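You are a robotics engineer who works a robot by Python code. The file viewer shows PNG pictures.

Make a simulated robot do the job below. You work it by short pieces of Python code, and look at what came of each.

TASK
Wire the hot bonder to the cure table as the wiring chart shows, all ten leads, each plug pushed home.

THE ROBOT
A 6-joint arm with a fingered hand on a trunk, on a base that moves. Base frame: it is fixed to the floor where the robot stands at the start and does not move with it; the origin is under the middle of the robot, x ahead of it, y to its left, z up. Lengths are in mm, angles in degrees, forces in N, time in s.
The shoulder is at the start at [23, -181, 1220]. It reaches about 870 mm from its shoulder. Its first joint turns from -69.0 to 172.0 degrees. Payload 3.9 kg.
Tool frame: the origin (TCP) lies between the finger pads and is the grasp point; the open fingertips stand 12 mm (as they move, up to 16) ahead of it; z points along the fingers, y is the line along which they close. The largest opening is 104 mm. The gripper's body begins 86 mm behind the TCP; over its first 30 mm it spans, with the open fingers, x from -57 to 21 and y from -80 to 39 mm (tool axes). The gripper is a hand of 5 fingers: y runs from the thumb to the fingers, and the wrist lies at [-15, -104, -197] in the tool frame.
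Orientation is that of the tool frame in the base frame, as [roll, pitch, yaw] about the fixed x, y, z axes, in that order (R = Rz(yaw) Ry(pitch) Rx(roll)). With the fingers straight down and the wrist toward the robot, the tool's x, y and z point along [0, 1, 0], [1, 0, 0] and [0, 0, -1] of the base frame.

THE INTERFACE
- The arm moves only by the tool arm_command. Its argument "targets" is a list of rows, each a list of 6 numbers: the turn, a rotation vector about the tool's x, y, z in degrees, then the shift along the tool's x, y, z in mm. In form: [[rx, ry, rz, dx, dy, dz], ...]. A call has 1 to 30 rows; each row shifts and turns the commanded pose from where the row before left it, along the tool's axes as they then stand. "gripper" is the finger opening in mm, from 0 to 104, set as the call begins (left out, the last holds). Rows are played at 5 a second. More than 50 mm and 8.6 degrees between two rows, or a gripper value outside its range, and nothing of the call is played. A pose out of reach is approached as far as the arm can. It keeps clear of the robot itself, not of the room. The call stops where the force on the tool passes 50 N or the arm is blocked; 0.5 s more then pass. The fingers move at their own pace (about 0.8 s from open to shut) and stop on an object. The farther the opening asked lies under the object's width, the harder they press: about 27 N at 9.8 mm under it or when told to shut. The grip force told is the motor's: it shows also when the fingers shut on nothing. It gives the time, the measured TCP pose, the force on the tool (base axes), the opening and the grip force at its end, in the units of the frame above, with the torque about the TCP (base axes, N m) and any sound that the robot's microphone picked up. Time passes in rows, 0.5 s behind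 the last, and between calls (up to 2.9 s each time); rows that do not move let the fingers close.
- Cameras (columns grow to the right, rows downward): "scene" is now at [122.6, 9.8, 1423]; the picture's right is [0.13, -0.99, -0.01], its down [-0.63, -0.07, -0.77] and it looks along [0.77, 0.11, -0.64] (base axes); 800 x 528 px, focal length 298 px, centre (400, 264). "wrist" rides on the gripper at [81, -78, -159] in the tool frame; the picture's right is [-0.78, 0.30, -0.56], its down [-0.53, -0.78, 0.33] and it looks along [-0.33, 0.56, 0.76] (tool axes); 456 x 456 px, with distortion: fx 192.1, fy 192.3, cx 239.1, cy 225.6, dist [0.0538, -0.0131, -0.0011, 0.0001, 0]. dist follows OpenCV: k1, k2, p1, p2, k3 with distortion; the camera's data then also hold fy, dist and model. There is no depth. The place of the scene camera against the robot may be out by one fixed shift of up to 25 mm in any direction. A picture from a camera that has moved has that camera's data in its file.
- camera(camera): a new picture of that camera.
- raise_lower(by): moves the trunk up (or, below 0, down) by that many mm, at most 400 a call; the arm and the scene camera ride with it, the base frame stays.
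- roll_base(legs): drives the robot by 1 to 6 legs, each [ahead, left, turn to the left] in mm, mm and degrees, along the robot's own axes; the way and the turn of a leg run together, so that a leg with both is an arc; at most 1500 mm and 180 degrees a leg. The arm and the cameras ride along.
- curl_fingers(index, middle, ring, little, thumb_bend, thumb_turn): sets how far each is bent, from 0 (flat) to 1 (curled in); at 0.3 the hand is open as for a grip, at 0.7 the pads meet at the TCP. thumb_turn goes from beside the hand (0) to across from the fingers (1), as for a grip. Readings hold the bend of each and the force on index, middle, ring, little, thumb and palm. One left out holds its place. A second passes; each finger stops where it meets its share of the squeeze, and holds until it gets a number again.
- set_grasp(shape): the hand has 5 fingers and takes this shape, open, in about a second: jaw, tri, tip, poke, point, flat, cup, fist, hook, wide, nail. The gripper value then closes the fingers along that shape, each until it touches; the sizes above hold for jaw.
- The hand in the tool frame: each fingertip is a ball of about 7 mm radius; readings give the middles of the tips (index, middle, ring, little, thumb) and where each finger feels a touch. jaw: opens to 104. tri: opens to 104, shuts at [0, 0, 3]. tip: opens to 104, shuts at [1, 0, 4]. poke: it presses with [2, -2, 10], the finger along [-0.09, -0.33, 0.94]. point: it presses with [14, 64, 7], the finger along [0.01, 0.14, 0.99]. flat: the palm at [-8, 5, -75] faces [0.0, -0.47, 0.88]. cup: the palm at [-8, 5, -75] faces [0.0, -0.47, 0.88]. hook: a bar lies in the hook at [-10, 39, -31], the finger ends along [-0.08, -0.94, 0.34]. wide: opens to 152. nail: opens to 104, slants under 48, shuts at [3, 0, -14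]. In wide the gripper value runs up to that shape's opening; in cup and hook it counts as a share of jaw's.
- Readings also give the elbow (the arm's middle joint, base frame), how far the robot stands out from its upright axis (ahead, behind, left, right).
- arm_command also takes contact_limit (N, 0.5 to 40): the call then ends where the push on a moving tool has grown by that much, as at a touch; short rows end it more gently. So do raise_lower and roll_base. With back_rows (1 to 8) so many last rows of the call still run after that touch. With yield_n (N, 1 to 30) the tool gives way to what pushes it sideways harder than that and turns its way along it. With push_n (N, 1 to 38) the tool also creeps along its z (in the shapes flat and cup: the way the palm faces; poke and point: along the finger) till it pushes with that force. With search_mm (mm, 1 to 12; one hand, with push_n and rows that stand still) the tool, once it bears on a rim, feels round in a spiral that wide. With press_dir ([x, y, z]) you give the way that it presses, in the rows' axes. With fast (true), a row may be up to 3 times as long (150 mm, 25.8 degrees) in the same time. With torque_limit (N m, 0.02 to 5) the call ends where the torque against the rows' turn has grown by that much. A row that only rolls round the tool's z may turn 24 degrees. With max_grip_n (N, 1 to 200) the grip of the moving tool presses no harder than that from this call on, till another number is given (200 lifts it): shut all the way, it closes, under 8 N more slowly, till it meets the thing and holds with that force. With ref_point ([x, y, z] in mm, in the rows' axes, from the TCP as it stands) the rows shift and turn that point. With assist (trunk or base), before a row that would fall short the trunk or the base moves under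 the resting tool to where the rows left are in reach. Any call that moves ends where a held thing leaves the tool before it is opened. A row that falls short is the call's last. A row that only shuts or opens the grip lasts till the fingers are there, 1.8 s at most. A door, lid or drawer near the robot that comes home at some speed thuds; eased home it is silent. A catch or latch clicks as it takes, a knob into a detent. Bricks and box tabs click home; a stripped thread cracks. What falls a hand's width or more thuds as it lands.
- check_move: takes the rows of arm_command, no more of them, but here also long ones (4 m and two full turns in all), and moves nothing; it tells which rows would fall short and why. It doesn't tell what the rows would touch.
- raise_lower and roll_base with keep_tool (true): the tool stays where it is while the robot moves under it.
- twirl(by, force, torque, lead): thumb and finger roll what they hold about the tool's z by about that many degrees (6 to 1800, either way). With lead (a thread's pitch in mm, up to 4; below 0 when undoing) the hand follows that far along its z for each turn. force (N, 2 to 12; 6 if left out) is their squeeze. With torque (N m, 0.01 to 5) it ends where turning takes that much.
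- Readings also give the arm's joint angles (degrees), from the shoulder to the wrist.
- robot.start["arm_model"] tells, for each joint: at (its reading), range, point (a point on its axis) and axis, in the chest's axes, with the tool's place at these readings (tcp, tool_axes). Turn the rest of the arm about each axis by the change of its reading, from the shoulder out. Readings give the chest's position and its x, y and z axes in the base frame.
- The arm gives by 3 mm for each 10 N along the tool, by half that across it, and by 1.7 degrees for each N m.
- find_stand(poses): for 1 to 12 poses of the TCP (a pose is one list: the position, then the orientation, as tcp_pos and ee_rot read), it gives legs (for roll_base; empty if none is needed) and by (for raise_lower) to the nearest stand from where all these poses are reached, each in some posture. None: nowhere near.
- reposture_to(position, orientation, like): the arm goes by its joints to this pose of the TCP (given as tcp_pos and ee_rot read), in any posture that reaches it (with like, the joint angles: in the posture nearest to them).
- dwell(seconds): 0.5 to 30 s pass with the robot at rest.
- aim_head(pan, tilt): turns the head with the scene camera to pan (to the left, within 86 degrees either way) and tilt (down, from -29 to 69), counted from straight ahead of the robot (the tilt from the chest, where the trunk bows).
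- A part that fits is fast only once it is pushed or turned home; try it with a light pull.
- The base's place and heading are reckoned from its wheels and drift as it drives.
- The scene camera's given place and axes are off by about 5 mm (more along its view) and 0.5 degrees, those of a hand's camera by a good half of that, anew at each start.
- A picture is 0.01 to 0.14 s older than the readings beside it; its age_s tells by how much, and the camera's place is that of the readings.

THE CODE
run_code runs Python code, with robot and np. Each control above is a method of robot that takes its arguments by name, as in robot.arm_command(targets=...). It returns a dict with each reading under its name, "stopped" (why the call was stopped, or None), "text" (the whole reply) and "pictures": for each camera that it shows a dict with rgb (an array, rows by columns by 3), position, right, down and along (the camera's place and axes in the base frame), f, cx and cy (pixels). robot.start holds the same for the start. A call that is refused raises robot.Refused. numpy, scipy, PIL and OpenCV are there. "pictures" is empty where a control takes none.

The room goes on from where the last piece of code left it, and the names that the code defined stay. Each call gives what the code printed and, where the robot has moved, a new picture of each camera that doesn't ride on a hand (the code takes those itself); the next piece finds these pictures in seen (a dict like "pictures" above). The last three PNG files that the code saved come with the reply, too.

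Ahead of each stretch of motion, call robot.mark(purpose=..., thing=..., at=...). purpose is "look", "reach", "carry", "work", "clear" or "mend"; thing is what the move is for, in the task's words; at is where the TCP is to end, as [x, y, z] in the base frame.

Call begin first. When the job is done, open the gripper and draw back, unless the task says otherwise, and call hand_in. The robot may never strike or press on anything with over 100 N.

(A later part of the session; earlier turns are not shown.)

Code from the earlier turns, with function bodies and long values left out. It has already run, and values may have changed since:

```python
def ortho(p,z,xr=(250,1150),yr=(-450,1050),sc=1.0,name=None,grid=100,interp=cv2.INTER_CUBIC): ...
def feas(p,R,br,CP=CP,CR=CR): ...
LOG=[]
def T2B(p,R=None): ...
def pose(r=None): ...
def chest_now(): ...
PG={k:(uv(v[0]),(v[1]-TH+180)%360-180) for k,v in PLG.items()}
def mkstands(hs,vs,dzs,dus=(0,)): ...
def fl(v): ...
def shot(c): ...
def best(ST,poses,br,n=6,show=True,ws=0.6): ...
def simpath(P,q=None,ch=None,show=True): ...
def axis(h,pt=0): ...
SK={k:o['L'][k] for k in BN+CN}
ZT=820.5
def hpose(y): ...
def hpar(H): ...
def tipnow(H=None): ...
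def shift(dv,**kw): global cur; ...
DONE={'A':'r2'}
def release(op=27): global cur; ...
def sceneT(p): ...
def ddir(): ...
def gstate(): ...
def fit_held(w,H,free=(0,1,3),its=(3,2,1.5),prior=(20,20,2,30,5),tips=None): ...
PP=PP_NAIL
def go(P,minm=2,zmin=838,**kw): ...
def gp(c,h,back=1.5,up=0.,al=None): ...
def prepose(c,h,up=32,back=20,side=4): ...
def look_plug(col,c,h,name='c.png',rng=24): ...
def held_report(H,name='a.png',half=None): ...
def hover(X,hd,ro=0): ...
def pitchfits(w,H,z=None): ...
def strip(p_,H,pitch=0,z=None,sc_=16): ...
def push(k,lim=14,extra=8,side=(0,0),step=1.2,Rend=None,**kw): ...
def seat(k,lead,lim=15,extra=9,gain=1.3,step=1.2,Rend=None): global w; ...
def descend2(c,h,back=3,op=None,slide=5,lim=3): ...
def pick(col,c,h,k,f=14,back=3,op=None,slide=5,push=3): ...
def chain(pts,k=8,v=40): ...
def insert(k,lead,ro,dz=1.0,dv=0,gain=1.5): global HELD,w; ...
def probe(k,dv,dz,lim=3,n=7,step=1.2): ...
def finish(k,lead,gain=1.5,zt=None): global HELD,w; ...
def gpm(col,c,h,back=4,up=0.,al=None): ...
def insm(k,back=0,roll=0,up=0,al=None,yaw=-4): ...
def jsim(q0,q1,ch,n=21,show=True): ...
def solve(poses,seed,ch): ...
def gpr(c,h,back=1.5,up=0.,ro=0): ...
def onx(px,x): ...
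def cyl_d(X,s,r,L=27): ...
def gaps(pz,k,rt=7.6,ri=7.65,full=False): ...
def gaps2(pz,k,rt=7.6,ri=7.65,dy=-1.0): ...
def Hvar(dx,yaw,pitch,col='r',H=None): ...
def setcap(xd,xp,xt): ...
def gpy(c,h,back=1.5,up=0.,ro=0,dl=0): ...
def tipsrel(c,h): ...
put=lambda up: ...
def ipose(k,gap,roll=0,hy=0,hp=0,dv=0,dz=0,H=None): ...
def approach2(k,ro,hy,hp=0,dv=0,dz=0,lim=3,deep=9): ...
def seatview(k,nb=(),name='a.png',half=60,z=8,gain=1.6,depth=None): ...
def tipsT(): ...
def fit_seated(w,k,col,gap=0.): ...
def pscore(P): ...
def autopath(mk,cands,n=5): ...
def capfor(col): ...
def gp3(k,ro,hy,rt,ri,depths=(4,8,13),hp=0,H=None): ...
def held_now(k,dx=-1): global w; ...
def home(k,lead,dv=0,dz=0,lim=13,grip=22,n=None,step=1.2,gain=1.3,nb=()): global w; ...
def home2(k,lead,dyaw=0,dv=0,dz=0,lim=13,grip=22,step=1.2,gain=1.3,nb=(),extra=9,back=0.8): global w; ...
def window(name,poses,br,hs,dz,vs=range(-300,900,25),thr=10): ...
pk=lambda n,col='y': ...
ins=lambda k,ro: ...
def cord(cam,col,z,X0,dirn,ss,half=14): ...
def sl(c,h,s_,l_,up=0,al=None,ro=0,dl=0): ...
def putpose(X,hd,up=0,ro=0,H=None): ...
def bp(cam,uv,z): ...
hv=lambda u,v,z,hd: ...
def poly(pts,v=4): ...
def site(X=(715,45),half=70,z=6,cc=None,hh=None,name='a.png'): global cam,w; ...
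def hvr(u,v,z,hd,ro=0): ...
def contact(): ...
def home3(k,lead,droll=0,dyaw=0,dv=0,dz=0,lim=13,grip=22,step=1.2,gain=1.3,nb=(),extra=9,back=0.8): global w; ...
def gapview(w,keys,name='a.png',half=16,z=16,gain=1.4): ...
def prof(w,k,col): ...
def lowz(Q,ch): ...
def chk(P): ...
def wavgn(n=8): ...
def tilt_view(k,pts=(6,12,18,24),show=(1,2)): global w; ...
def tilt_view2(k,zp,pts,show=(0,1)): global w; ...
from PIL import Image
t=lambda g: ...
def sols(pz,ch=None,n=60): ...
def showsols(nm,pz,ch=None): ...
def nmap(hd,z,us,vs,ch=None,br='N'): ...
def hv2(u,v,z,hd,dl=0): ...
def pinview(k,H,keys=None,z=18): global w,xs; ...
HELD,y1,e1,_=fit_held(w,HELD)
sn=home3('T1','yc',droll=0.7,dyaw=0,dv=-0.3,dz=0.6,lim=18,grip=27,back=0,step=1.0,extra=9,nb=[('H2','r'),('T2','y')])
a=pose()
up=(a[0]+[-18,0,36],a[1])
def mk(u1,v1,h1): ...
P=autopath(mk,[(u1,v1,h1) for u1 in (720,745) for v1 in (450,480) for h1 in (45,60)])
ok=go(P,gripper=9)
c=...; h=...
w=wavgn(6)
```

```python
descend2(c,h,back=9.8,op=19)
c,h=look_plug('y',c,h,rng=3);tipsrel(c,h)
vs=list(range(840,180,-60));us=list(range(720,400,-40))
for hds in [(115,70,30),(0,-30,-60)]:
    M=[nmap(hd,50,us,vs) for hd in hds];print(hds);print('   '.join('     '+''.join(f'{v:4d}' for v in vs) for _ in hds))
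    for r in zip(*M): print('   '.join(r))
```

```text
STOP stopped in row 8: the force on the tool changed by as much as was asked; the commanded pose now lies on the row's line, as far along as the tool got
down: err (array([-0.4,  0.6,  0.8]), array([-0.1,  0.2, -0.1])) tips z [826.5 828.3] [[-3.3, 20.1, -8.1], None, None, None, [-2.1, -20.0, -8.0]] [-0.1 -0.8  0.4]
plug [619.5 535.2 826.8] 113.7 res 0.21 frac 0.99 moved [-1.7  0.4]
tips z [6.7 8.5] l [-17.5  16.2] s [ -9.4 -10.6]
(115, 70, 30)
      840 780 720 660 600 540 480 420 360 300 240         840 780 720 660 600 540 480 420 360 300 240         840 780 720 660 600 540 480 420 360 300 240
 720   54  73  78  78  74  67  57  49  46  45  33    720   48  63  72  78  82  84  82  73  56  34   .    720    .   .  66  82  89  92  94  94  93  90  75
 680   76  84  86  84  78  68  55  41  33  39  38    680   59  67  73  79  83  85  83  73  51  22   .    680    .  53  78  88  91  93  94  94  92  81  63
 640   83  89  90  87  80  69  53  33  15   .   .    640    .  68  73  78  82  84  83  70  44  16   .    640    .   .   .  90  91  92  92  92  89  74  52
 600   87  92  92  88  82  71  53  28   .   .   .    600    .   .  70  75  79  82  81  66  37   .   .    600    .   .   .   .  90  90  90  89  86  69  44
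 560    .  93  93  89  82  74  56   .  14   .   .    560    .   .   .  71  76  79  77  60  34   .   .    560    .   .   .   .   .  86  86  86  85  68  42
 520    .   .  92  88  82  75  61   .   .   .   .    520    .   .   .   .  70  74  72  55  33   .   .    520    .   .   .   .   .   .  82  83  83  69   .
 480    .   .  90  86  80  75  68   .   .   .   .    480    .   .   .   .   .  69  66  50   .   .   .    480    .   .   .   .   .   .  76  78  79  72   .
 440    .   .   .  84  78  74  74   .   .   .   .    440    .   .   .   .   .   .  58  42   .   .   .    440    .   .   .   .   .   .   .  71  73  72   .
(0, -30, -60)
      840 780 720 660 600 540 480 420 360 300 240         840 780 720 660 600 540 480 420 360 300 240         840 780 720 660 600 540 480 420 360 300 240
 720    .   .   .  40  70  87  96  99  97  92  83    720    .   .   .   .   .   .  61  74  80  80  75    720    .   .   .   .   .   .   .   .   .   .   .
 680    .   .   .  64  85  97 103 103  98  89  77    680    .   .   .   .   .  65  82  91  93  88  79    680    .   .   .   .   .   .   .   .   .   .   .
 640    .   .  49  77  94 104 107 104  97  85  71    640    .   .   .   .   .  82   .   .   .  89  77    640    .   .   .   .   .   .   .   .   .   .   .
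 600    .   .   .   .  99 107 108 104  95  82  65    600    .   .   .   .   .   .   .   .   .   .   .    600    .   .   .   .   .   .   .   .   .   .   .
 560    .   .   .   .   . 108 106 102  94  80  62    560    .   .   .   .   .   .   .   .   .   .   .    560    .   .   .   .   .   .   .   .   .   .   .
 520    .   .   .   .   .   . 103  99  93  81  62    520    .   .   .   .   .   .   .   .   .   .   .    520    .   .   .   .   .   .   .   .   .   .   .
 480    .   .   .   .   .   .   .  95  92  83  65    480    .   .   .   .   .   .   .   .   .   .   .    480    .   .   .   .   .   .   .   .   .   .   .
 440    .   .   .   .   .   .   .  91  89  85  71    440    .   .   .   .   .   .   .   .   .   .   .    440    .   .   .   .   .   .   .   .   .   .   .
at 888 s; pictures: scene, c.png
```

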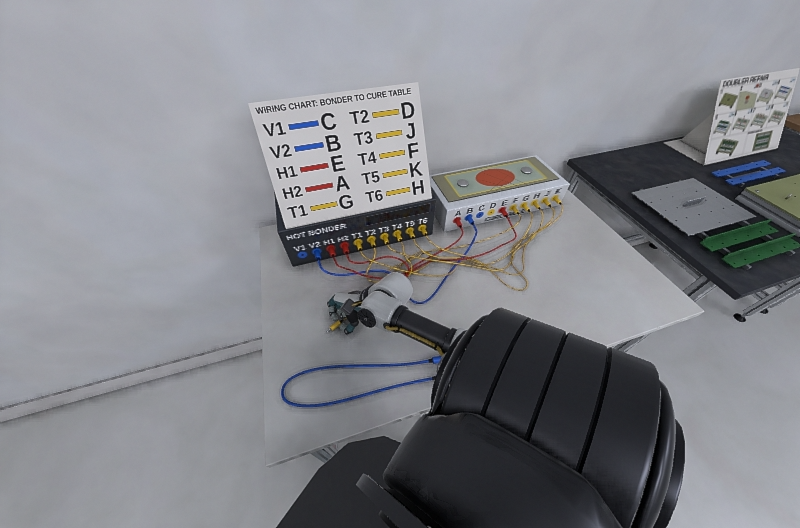

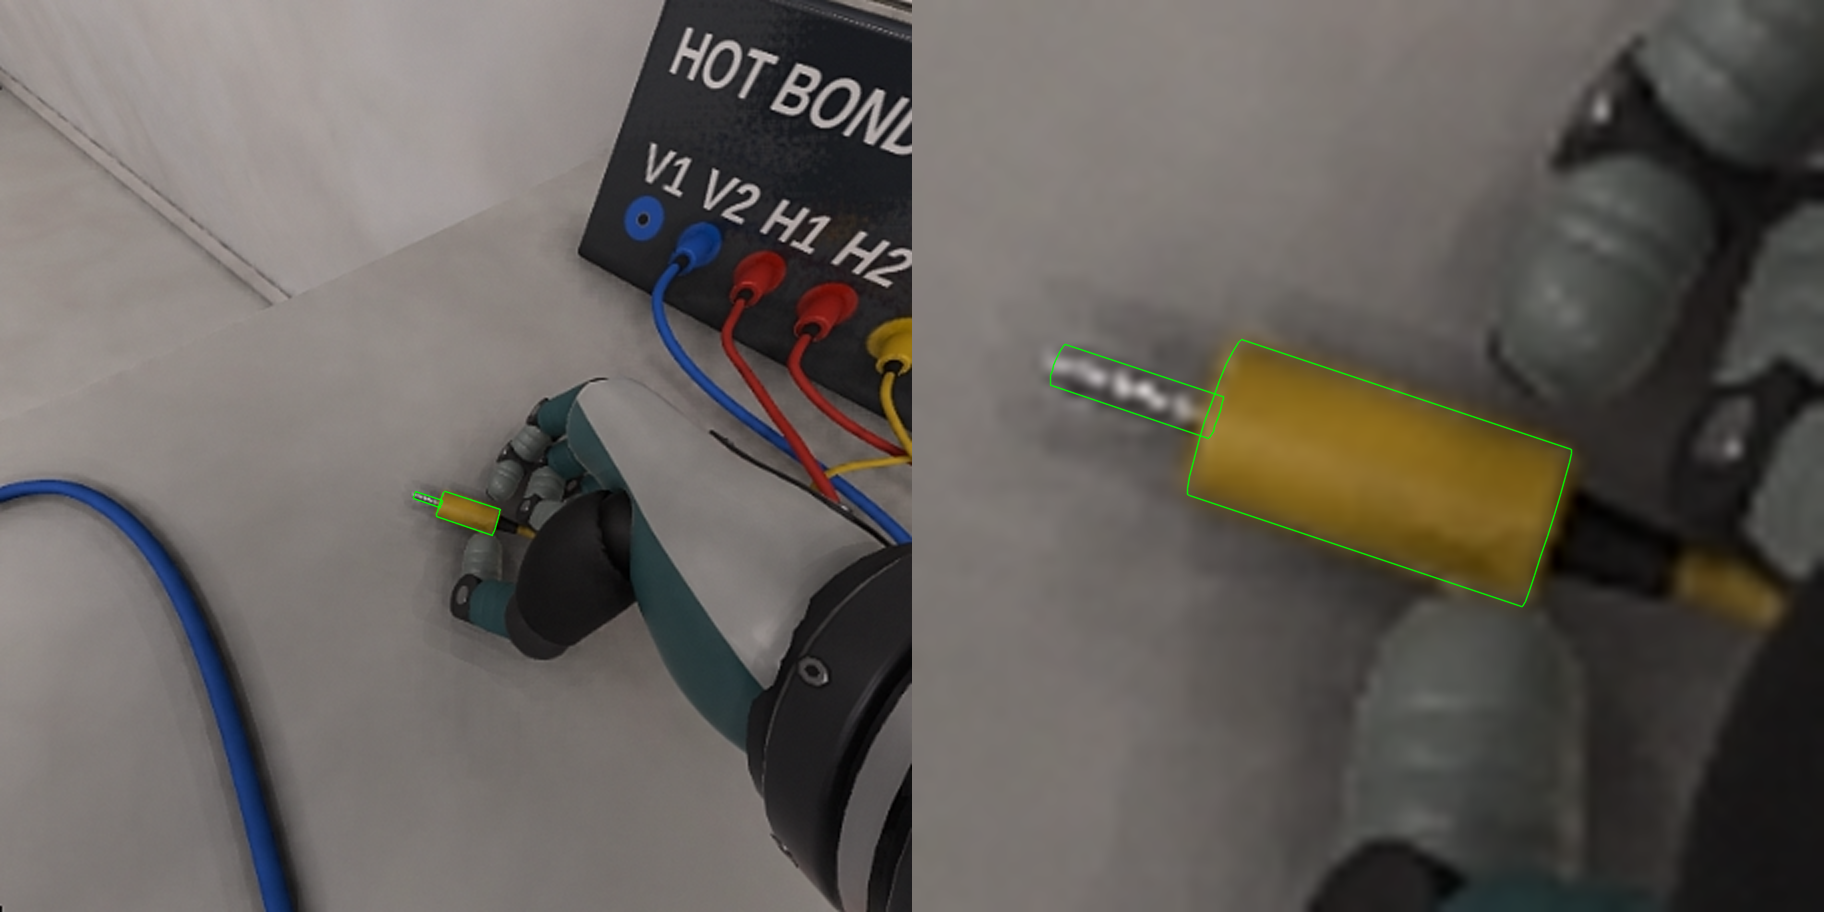

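```python
p,R=pose();d=R.T@(1.6*axis(h))
cur=robot.arm_command(targets=[[0,0,0]+fl(d)]+[[0]*6]*2,gripper=0,push_n=3,press_dir=ddir(),max_grip_n=5);LOG.append(cur['text']);gstate()
p,R=pose();H=dict(col='y',c=R.T@(np.r_[c[:2],ZT+6.3]-p),a=R.T@axis(h));y=hpar(H);print('expected',y.round(1));y[1]=1;H['c'],H['a']=hpose(y)
HELD,w=held_report(H,'b.png')
a=pose();X=a[0]+a[1]@PP
P=[(a[0]+[0,0,5],a[1]),(a[0]+[0,0,12]+5*axis(h),a[1])]+chain([(a[0]+[0,0,12]+5*axis(h),a[1]),hv(608,565,26,112),hv(585,650,28,108),hv(575,720,28,105)],v=24)
Q,inf=simpath(P);print(chk(P))
```

```text
t 889.1 z 813.3 w 10.7 grip 2.7 [4.3, 0.1, 0.0, 0.0, 2.8, 0.1] tips [4.2, 11.0, -14.9] [3.5, -13.4, -15.4] touch [[1.0, 9.6, -11.8], None, None, None, [2.0, -7.8, -15.0]] F [-0.  -0.2  2. ] None
expected [ 5.2  1.7 13.5  0.6 -0. ]
held [ 5.1  1.4 13.5  1.5 -0. ] 0.14 | pitch free [ 5.   1.4 13.5  1.  -1.2] 0.14 | contacts mid [-5.  -0.9 12.5]
{'n': 12, 'err': np.float64(0.0), 'margin': [53.0, 15.0, 41.0, 119.0, 63.0, 144.0], 'clear': 47, 'sigma': 65, 'step': 5, 'zmin': 819, 'qend': [0.0, -8.0, 95.0, 2.0, -51.0, 28.0]}
(False, "would fall short: row 9, 10, 11, 12 (row 9: the arm would meet the robot's body; short by 7.0 mm and 0.0 degrees; the last pose is in reach with the trunk moved")
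at 889 s; pictures: scene, b.png
```

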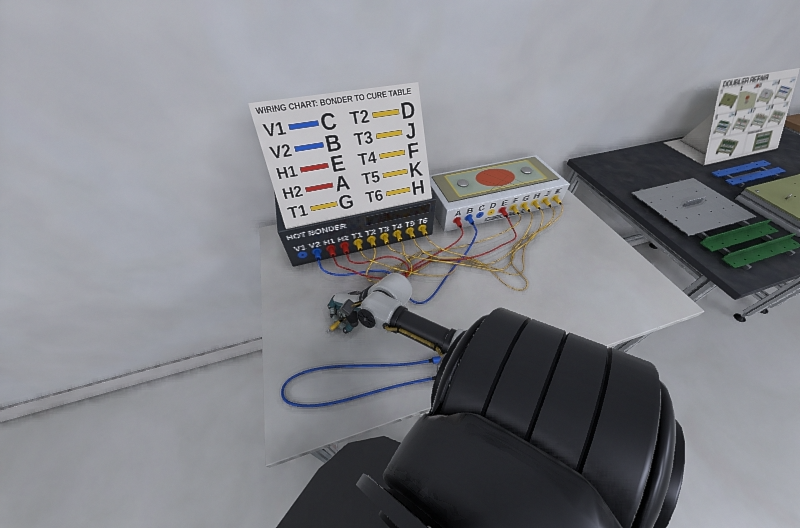

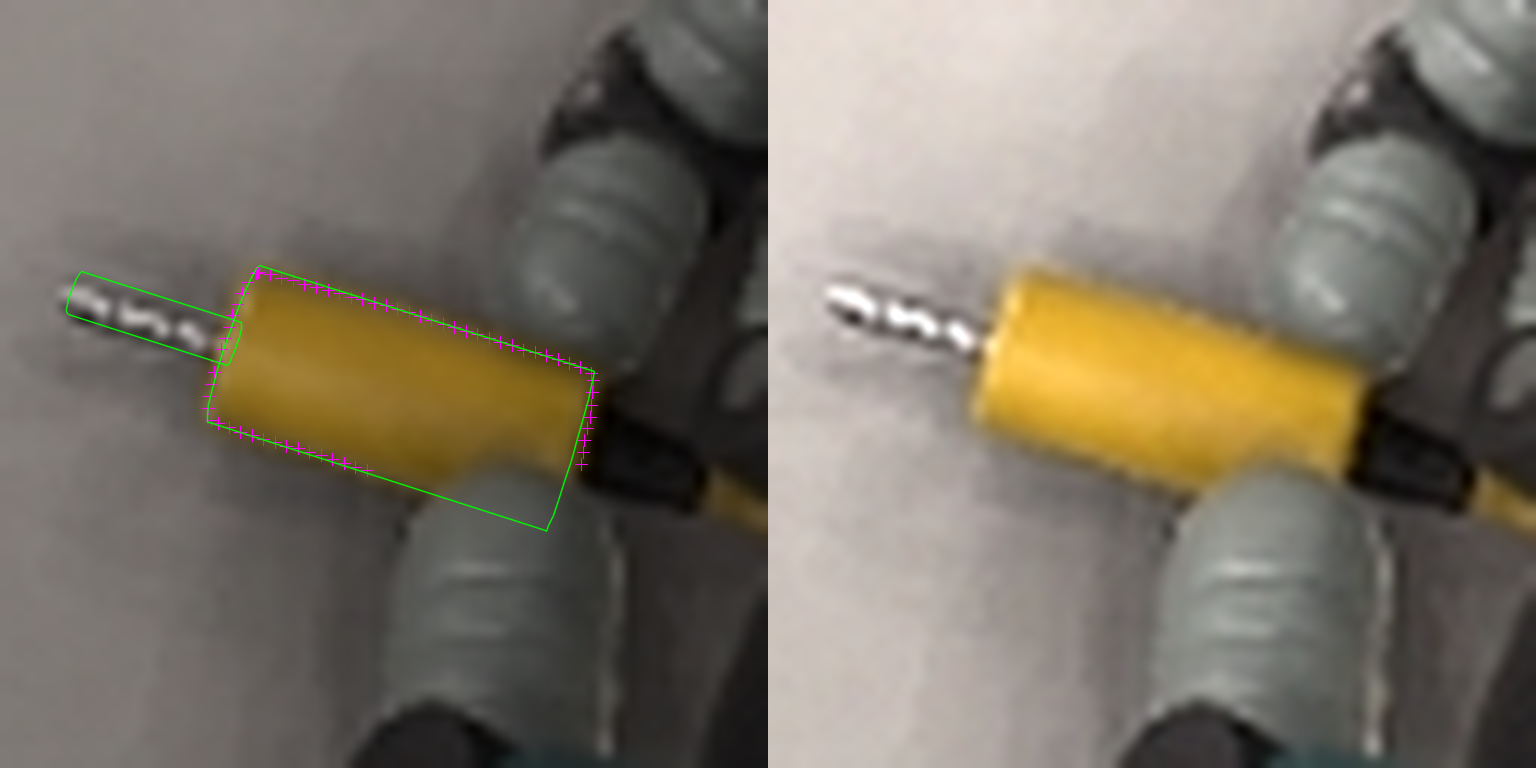

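```python
cp,cR=chest_now()
for hd in (130,115,100):
    print(hd,list(range(840,540,-40)))
    for u in (720,680,640,600,560,520):
        r=[]
        for v in range(840,540,-40):
            p,R=hv(u,v,28,hd);m,q=feas(p,R,'N',cp[None],cR[None]);r.append(f'{q[0][0]:4.0f}/{q[0][1]:3.0f}' if m[0]>3 else '    .   ')
        print(u,' '.join(r))
for (u2,v2,h2,u3,v3,h3) in [(615,650,108,640,740,105),(625,650,108,660,760,108),(630,650,108,670,790,110),(615,650,112,640,780,118)]:
    P=[(a[0]+[0,0,5],a[1]),(a[0]+[0,0,12]+5*axis(h),a[1])]+chain([(a[0]+[0,0,12]+5*axis(h),a[1]),hv(612,565,26,112),hv(u2,v2,28,h2),hv(u3,v3,28,h3)],v=24)
    Q,inf=simpath(P);print(chk(P)[1][:110])
```

```text
130 [840, 800, 760, 720, 680, 640, 600, 560]
720     .      46/  4   37/  8   32/ 12   27/ 16   23/ 20   19/ 25   16/ 30
680   40/ -2   33/  2   28/  5   23/ 10   19/ 15   14/ 20   11/ 25    7/ 31
640   30/ -5   25/ -1   20/  3   16/  7   11/ 13    7/ 18    3/ 25   -1/ 31
600   23/ -8   18/ -5   14/ -0    9/  5    5/ 10    1/ 16   -4/ 23   -9/ 31
560   17/-12   12/ -9    8/ -4    4/  1   -1/  7   -5/ 14  -10/ 21  -15/ 29
520   11/-17    7/-13    2/ -9   -2/ -4   -6/  3  -11/ 10  -16/ 18  -21/ 27
115 [840, 800, 760, 720, 680, 640, 600, 560]
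720   44/ -3   36/  1   30/  4   25/  8   20/ 13   16/ 18   12/ 23    8/ 28
680   33/ -6   27/ -2   22/  2   17/  6   13/ 11    9/ 16    5/ 22    1/ 28
640   25/ -9   20/ -6   15/ -2   11/  3    7/  8    3/ 14   -2/ 20   -7/ 27
600   19/-13   14/ -9   10/ -5    5/ -1    1/  5   -3/ 11   -8/ 18  -13/ 26
560   13/-17    8/-14    4/-10   -0/ -5   -4/  1   -9/  7  -14/ 15  -19/ 23
520     .       3/-19   -1/-15   -5/-10  -10/ -4  -14/  3  -19/ 10  -25/ 19
100 [840, 800, 760, 720, 680, 640, 600, 560]
720   38/ -6   31/ -4   26/ -0   21/  4   17/  8   12/ 13    8/ 18    4/ 24
680   29/-10   24/ -7   19/ -3   14/  1   10/  6    6/ 11    2/ 17   -3/ 23
640   23/-13   17/-10   13/ -7    8/ -3    4/  2   -0/  8   -4/ 14   -9/ 21
600   16/-17   12/-14    7/-11    3/ -7   -1/ -2   -6/  4  -10/ 11  -15/ 18
560     .       6/-19    2/-16   -2/-12   -7/ -6  -11/ -0  -16/  7  -21/ 15
520     .        .        .      -8/-17  -12/-12  -16/ -6  -21/  2  -26/ 10
{'n': 13, 'err': np.float64(0.0), 'margin': [53.0, 20.0, 42.0, 119.0, 63.0, 143.0], 'clear': 47, 'sigma': 65, 'step': 5, 'zmin': 819, 'qend': [11.0, -3.0, 82.0, 6.0, -49.0, 29.0]}
every row is in reach
fingertips at the last pose, as now bent (base frame): [[467.0, 872.0, 849.0], [467.0, 8
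{'n': 14, 'err': np.float64(0.0), 'margin': [53.0, 21.0, 42.0, 119.0, 63.0, 146.0], 'clear': 47, 'sigma': 65, 'step': 5, 'zmin': 819, 'qend': [17.0, -2.0, 75.0, 10.0, -48.0, 25.0]}
every row is in reach
fingertips at the last pose, as now bent (base frame): [[481.0, 896.0, 849.0], [483.0, 8
{'n': 15, 'err': np.float64(0.0), 'margin': [53.0, 19.0, 42.0, 119.0, 63.0, 147.0], 'clear': 47, 'sigma': 65, 'step': 5, 'zmin': 819, 'qend': [23.0, -4.0, 67.0, 10.0, -46.0, 22.0]}
every row is in reach
fingertips at the last pose, as now bent (base frame): [[484.0, 928.0, 849.0], [487.0, 8
{'n': 15, 'err': np.float64(0.0), 'margin': [53.0, 20.0, 42.0, 119.0, 61.0, 148.0], 'clear': 47, 'sigma': 65, 'step': 5, 'zmin': 819, 'qend': [19.0, -3.0, 74.0, 17.0, -52.0, 13.0]}
every row is in reach
fingertips at the last pose, as now bent (base frame): [[456.0, 912.0, 848.0], [463.0, 8
at 889 s; pictures: scene
```

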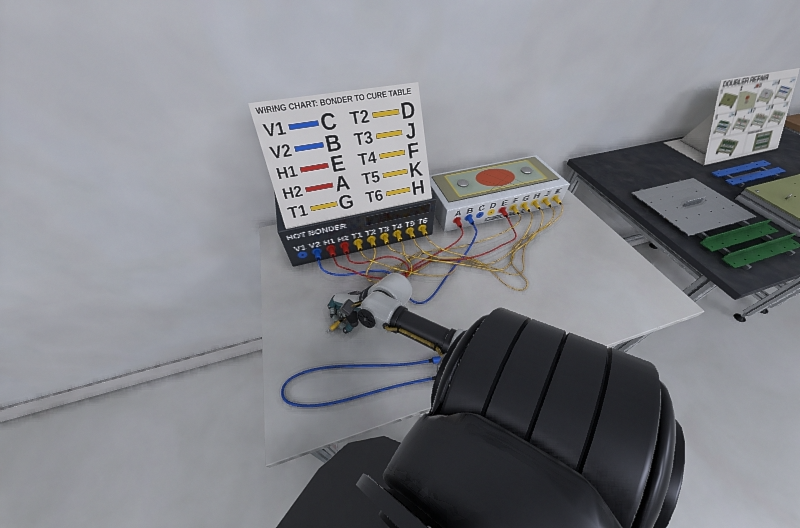

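```python
robot.mark(purpose='carry',thing='yellow lead plug to socket D, drawing its slack free first',at=fl(T2B(ipose('D',24,-2,0)[0])))
a=pose()
shift([[0,0,0],[0,0,5],[0,0,7]],gripper=0,max_grip_n=14);gstate()
a=pose();P=chain([a,hv(614,565,24,111),hv(615,640,26,106),hv(628,705,26,103)],v=24)
ok=go(P,zmin=830,contact_limit=4);gstate();print((pose()[0]+pose()[1]@PP).round());HELD,w=held_report(HELD)
s=shot('scene');sc=sceneT(s);_=ortho(sc,ZT+4,xr=(520,900),yr=(0,800),sc=2.2,name='c.png')
```

```text
t 890.2 z 825.1 w 7.6 grip 6.7 [5.2, 0.0, 0.0, 0.0, 5.1, 0.0] tips [2.6, 9.5, -14.0] [2.1, -12.1, -15.9] touch [[2.8, 5.3, -14.3], None, None, None, [3.4, -7.1, -14.5]] F [-0.1 -0.7 -0.1] None
{'n': 10, 'err': np.float64(0.0), 'margin': [53.0, 22.0, 43.0, 123.0, 64.0, 141.0], 'clear': 55, 'sigma': 68, 'step': 5, 'zmin': 827, 'qend': [6.0, -1.0, 89.0, 7.0, -50.0, 31.0]}
t 898.3 z 831.8 w 7.4 grip 6.7 [5.9, 0.0, 0.1, 0.0, 5.9, 0.0] tips [4.3, 10.0, -14.7] [3.5, -12.0, -15.1] touch [[2.5, 4.9, -13.7], None, None, None, [3.8, -7.2, -14.8]] F [ 0.2 -0.4  0.6] None
[628. 705. 846.]
held [ 5.4  2.2 13.5  1.3 -0. ] 0.14 | pitch free [ 5.3  2.2 13.5  0.6 -1.8] 0.13 | contacts mid [-3.9  1.2 14.1]
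at 898 s; pictures: scene, a.png, c.png
```

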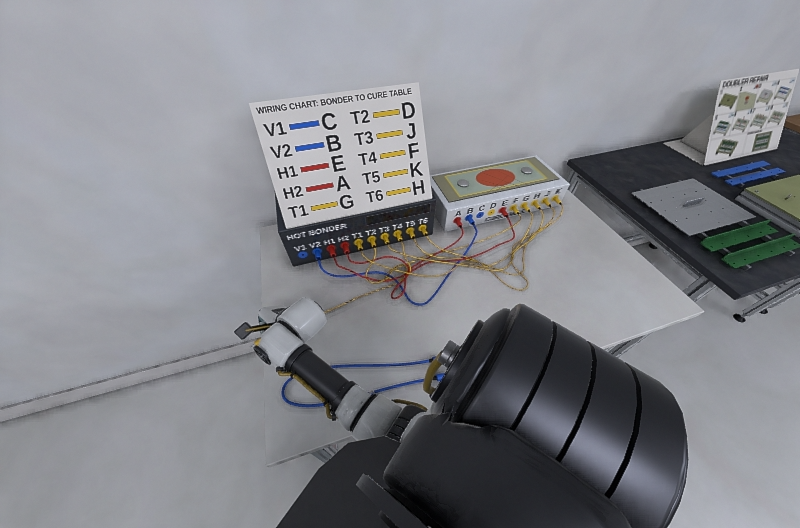

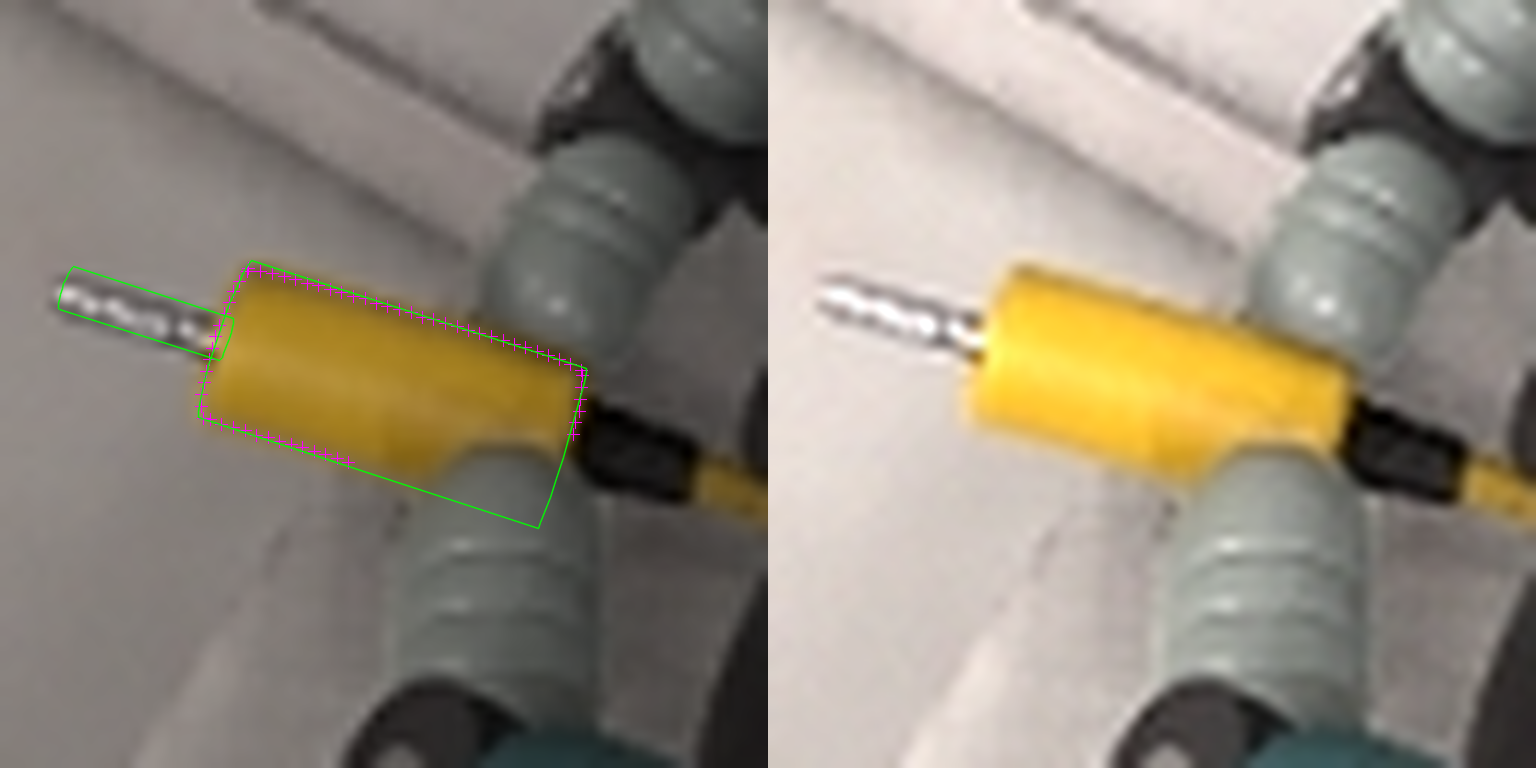

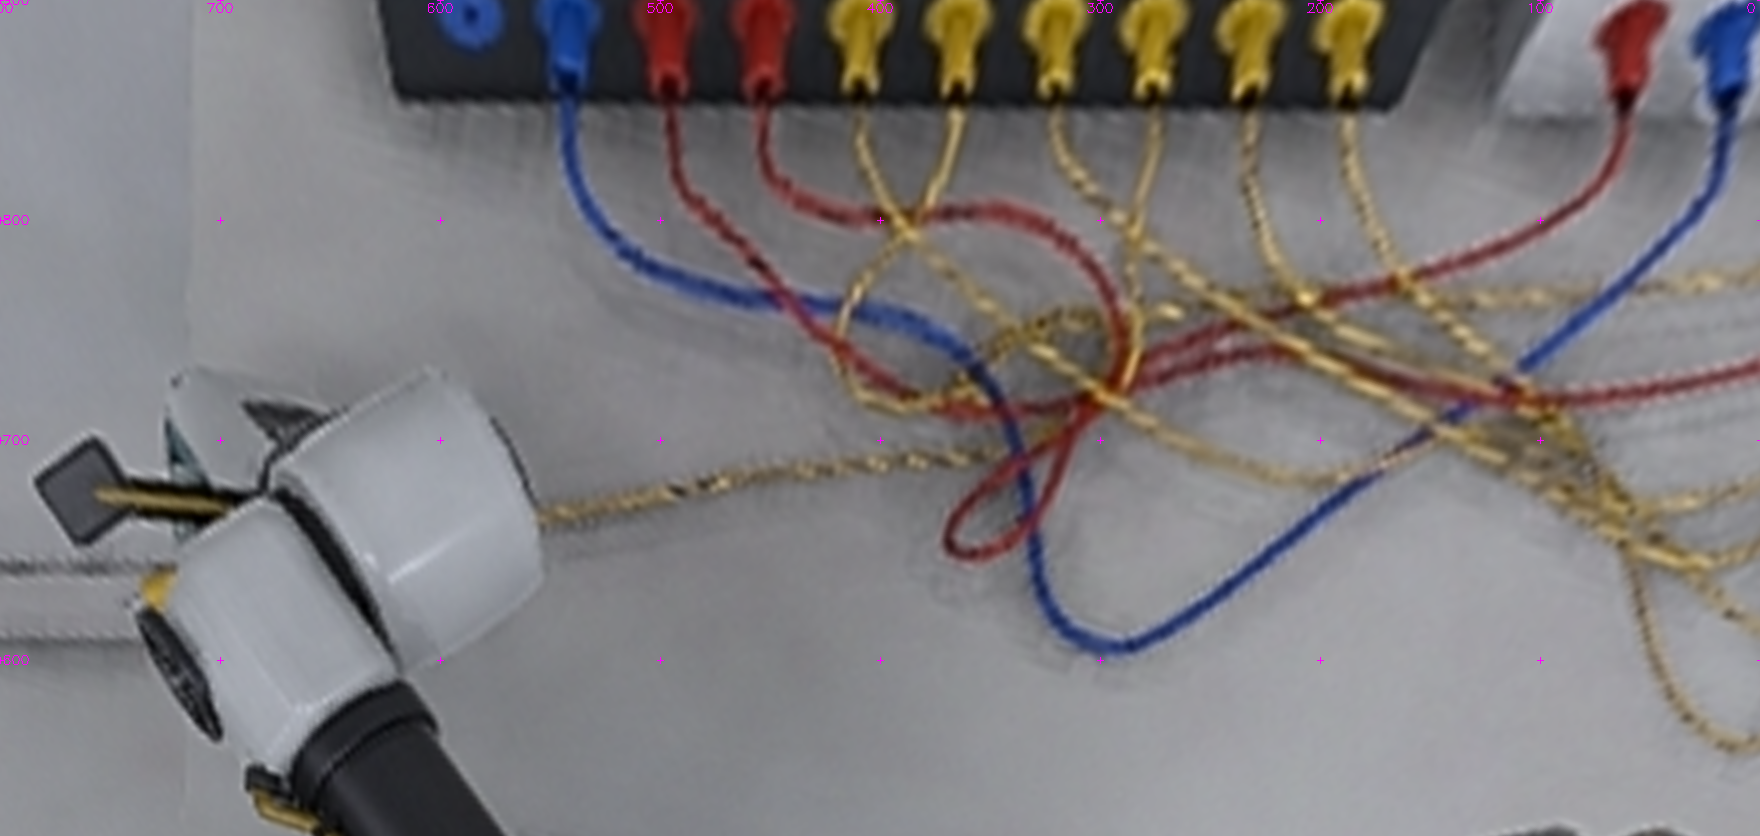

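```python
H0=dict(HELD);H0['c'],H0['a']=hpose([5,1.5,12.6,1,1])
poses=[ipose('D',24,-3,0,H=H0),ipose('D',-14,-3,0,H=H0),ipose('E',-3,0,0,H=H0),hv(700,60,70,-10)]
ST=mkstands([25,30,37,45],range(150,420,25),[120])
B=best(ST,poses,'N',n=14)
```

```text
[126.0, 275.0, 30.0, 120.0] m [37, 21, 26, 20] cl [78, 42, 53, 104] sg [80, 58, 65, 103] [[16, 27, 57, -23, -70, 130], [27, 26, 41, -27, -62, 130], [21, 31, 46, -17, -61, 127], [7, 15, 82, -31, -95, 136]]
[126.0, 250.0, 30.0, 120.0] m [37, 21, 28, 20] cl [78, 42, 53, 104] sg [81, 59, 67, 104] [[17, 24, 57, -25, -71, 130], [28, 24, 41, -29, -64, 130], [22, 29, 48, -19, -64, 128], [10, 11, 81, -34, -95, 136]]
[121.0, 350.0, 37.0, 120.0] m [36, 23, 24, 20] cl [78, 42, 53, 104] sg [73, 55, 54, 78] [[1, 42, 59, -6, -65, 136], [15, 40, 43, -11, -58, 131], [9, 44, 44, -2, -54, 130], [-9, 35, 91, -8, -95, 149]]
[126.0, 225.0, 30.0, 120.0] m [37, 21, 28, 20] cl [78, 42, 53, 104] sg [81, 59, 69, 105] [[19, 22, 57, -28, -73, 130], [29, 22, 41, -31, -66, 131], [23, 27, 48, -22, -65, 128], [12, 8, 79, -37, -95, 136]]
[126.0, 200.0, 30.0, 120.0] m [36, 20, 29, 20] cl [78, 42, 53, 104] sg [80, 59, 70, 104] [[20, 19, 56, -31, -74, 131], [30, 19, 40, -33, -67, 132], [24, 24, 49, -24, -67, 129], [14, 5, 76, -40, -95, 136]]
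[126.0, 300.0, 30.0, 120.0] m [36, 19, 24, 21] cl [78, 42, 53, 104] sg [78, 55, 61, 100] [[14, 30, 56, -20, -68, 129], [26, 28, 39, -25, -60, 129], [21, 33, 44, -15, -59, 126], [5, 18, 84, -27, -94, 136]]
[121.0, 375.0, 37.0, 120.0] m [36, 19, 19, 21] cl [78, 42, 53, 104] sg [70, 48, 46, 73] [[0, 44, 57, -4, -62, 136], [15, 41, 39, -10, -54, 130], [10, 46, 39, 0, -50, 128], [-13, 40, 91, -4, -93, 151]]
[126.0, 175.0, 30.0, 120.0] m [35, 19, 28, 20] cl [78, 42, 53, 104] sg [80, 57, 70, 103] [[22, 17, 55, -33, -75, 132], [32, 17, 39, -36, -68, 134], [25, 22, 48, -27, -68, 130], [16, 2, 74, -43, -95, 137]]
[121.0, 325.0, 37.0, 120.0] m [36, 25, 28, 18] cl [78, 42, 53, 104] sg [76, 59, 60, 84] [[2, 40, 61, -8, -68, 136], [15, 38, 45, -13, -61, 132], [9, 43, 48, -3, -58, 131], [-6, 31, 90, -12, -97, 146]]
[126.0, 325.0, 30.0, 120.0] m [35, 18, 21, 22] cl [78, 42, 53, 104] sg [76, 52, 56, 97] [[13, 32, 55, -18, -66, 129], [26, 31, 38, -23, -58, 128], [21, 35, 41, -13, -56, 125], [3, 22, 85, -23, -93, 137]]
[121.0, 300.0, 37.0, 120.0] m [36, 27, 31, 17] cl [78, 42, 53, 104] sg [79, 62, 65, 89] [[4, 38, 62, -11, -70, 136], [16, 36, 47, -15, -64, 132], [9, 41, 51, -5, -61, 132], [-3, 27, 89, -17, -98, 144]]
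[126.0, 150.0, 30.0, 120.0] m [33, 17, 28, 20] cl [78, 42, 53, 104] sg [78, 54, 70, 100] [[24, 14, 53, -36, -75, 132], [34, 14, 37, -38, -69, 135], [27, 19, 48, -29, -70, 131], [18, -1, 71, -46, -95, 138]]
[121.0, 275.0, 37.0, 120.0] m [37, 28, 33, 16] cl [78, 42, 53, 104] sg [81, 65, 68, 94] [[6, 35, 63, -14, -73, 135], [17, 34, 48, -17, -66, 133], [10, 39, 53, -8, -64, 132], [0, 23, 88, -21, -99, 143]]
[132.0, 250.0, 25.0, 120.0] m [33, 16, 23, 23] cl [78, 42, 53, 104] sg [77, 52, 63, 104] [[22, 19, 53, -31, -69, 128], [33, 19, 36, -35, -61, 130], [27, 24, 43, -25, -61, 126], [13, 6, 77, -40, -92, 132]]
at 898 s; pictures: none, as the robot has not moved
```

```python
a=pose()
def mk(v1,h1,h2,h3):
    return chain([a,hv(660,v1,30,h1),hv(706,v1-12,36,h2),hv(708,650,46,h3),hv(700,520,58,2),hv(700,420,70,-14),hv(695,290,68,-15)],v=38)
P=autopath(mk,[(v1,h1,h2,h3) for v1 in (755,768) for h1 in (95,88) for h2 in (66,58) for h3 in (28,22)]);print(len(P),chk(P))
ok=go(P,zmin=830);gstate();print((pose()[0]+pose()[1]@PP).round());HELD,w=held_report(HELD)
s=shot('scene');sc=sceneT(s);_=ortho(sc,ZT+4,xr=(520,900),yr=(0,800),sc=2.2,name='c.png')
```

```text
(755, 95, 66, 28) 21 [65.0, 14.0, 58.0, 112.0, 14.0, 24.0] sg 67 cl 62 err 0.0 step 13
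(755, 88, 66, 28) 21 [65.0, 14.0, 58.0, 112.0, 14.0, 24.0] sg 67 cl 62 err 0.0 step 13
(755, 95, 66, 22) 22 [65.0, 14.0, 57.0, 111.0, 14.0, 24.0] sg 67 cl 62 err 0.0 step 12
(755, 88, 66, 22) 22 [65.0, 14.0, 57.0, 111.0, 14.0, 24.0] sg 67 cl 62 err 0.0 step 13
(768, 95, 66, 28) 22 [65.0, 14.0, 58.0, 112.0, 14.0, 24.0] sg 66 cl 62 err 0.0 step 12
21 (True, 'every row is in reach\nfingertips at the last pose, as now bent (base frame): [[617.0, 429.0, 888.0], [585.0, 441.0, 922.0], [568.0, 444.0, 919.0], [555.0, 446.0')
{'n': 21, 'err': np.float64(0.0), 'margin': [65.0, 14.0, 58.0, 112.0, 14.0, 24.0], 'clear': 62, 'sigma': 67, 'step': 13, 'zmin': 834, 'qend': [-1.0, 29.0, 86.0, -14.0, -99.0, 148.0]}
t 902.9 z 873.1 w 6.5 grip 6.3 [5.5, 0.0, 0.0, 0.1, 5.6, 0.1] tips [3.4, 9.7, -13.4] [3.2, -13.5, -15.0] touch [[3.4, 5.6, -13.2], None, None, None, [2.3, -7.1, -15.5]] F [ 0.   0.1 -0.3] None
[694. 290. 887.]
held [ 5.5  2.8 13.5  1.8 -0. ] 0.09 | pitch free [ 5.4  2.8 13.5  1.1 -1.5] 0.08 | contacts mid [-4.2  0.8 14. ]
at 903 s; pictures: scene, a.png, c.png
```

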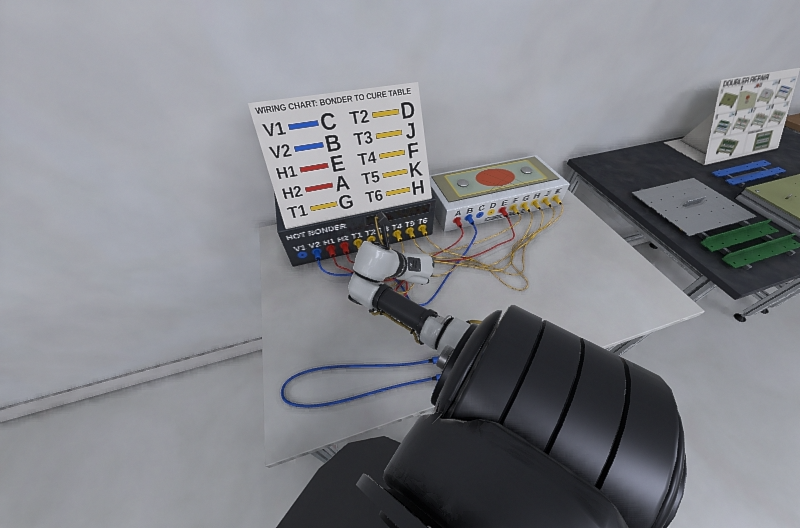

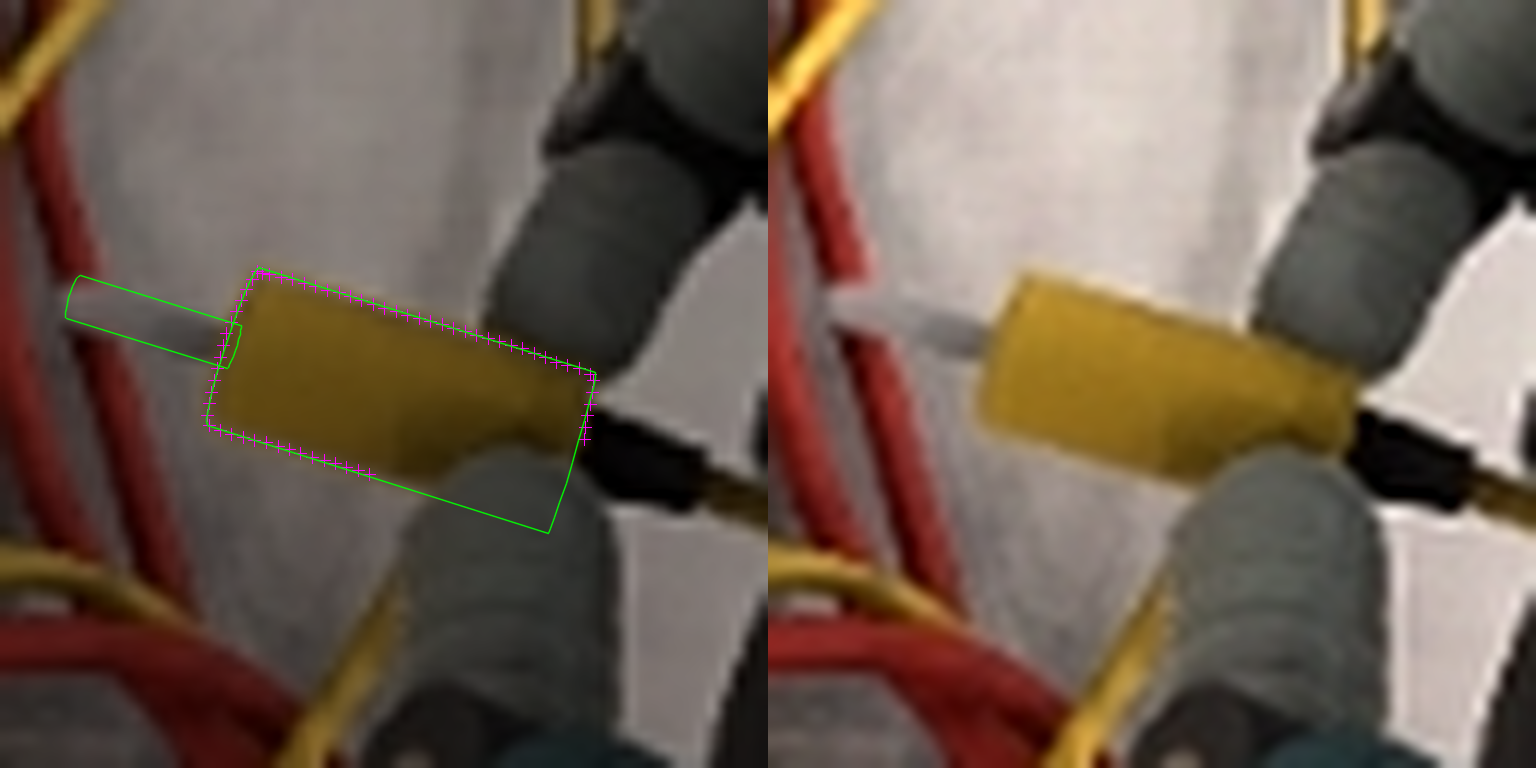

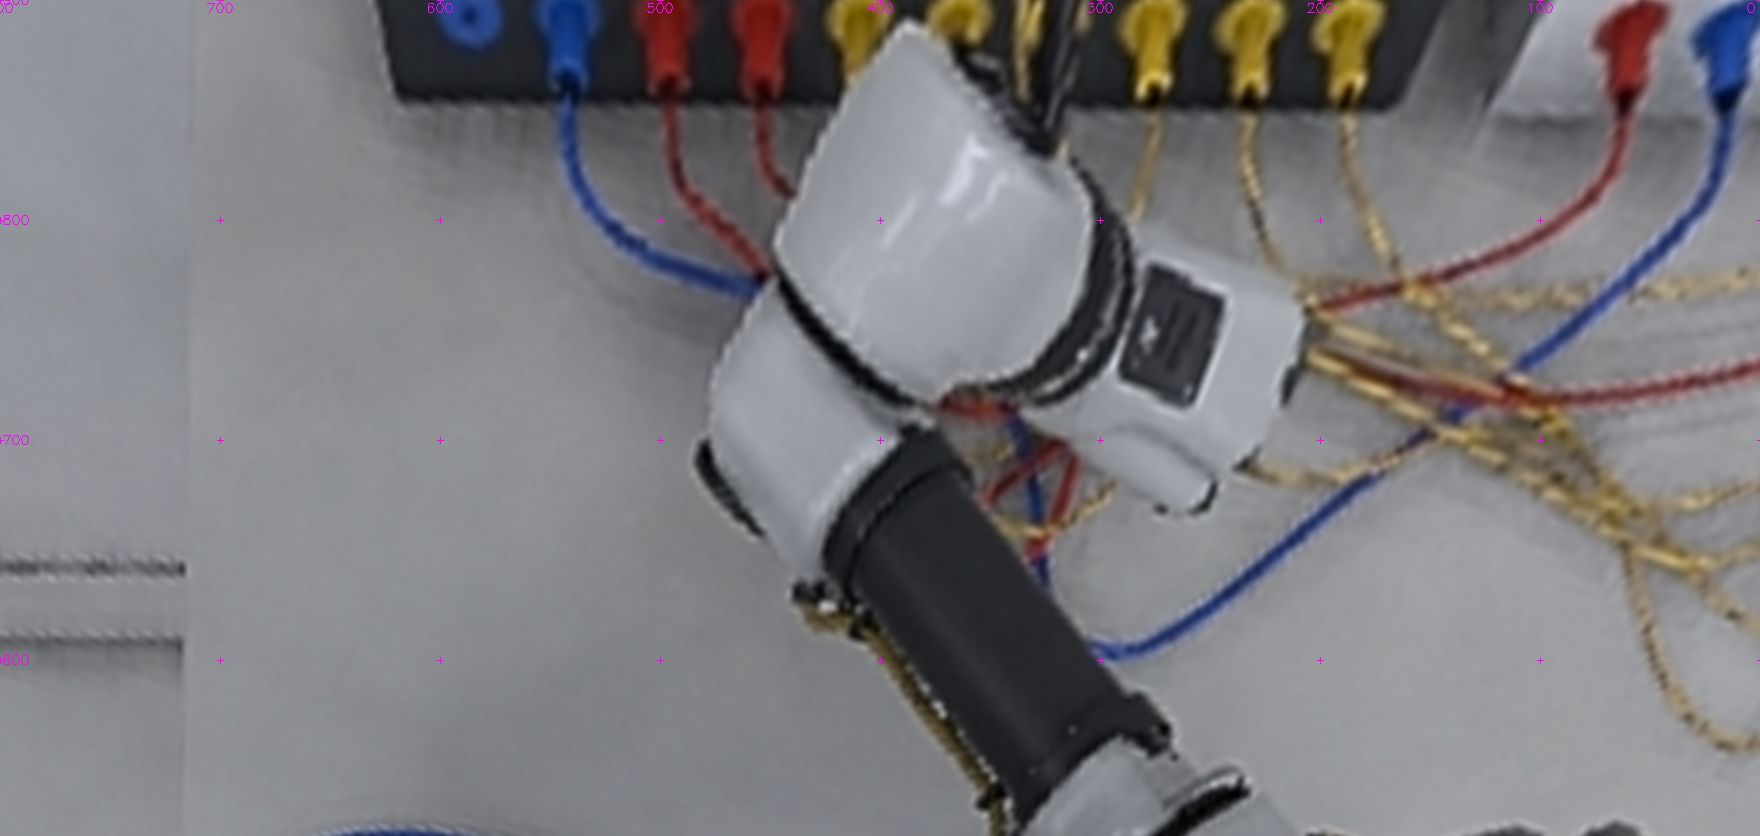

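```python
Image.fromarray(w['rgb']).resize((1140,1140),Image.LANCZOS).save('b.png')
Image.fromarray(s['rgb'][200:420,250:560]).resize((1550,1100),Image.LANCZOS).save('c.png')
```

```text
at 903 s; pictures: b.png, c.png
```

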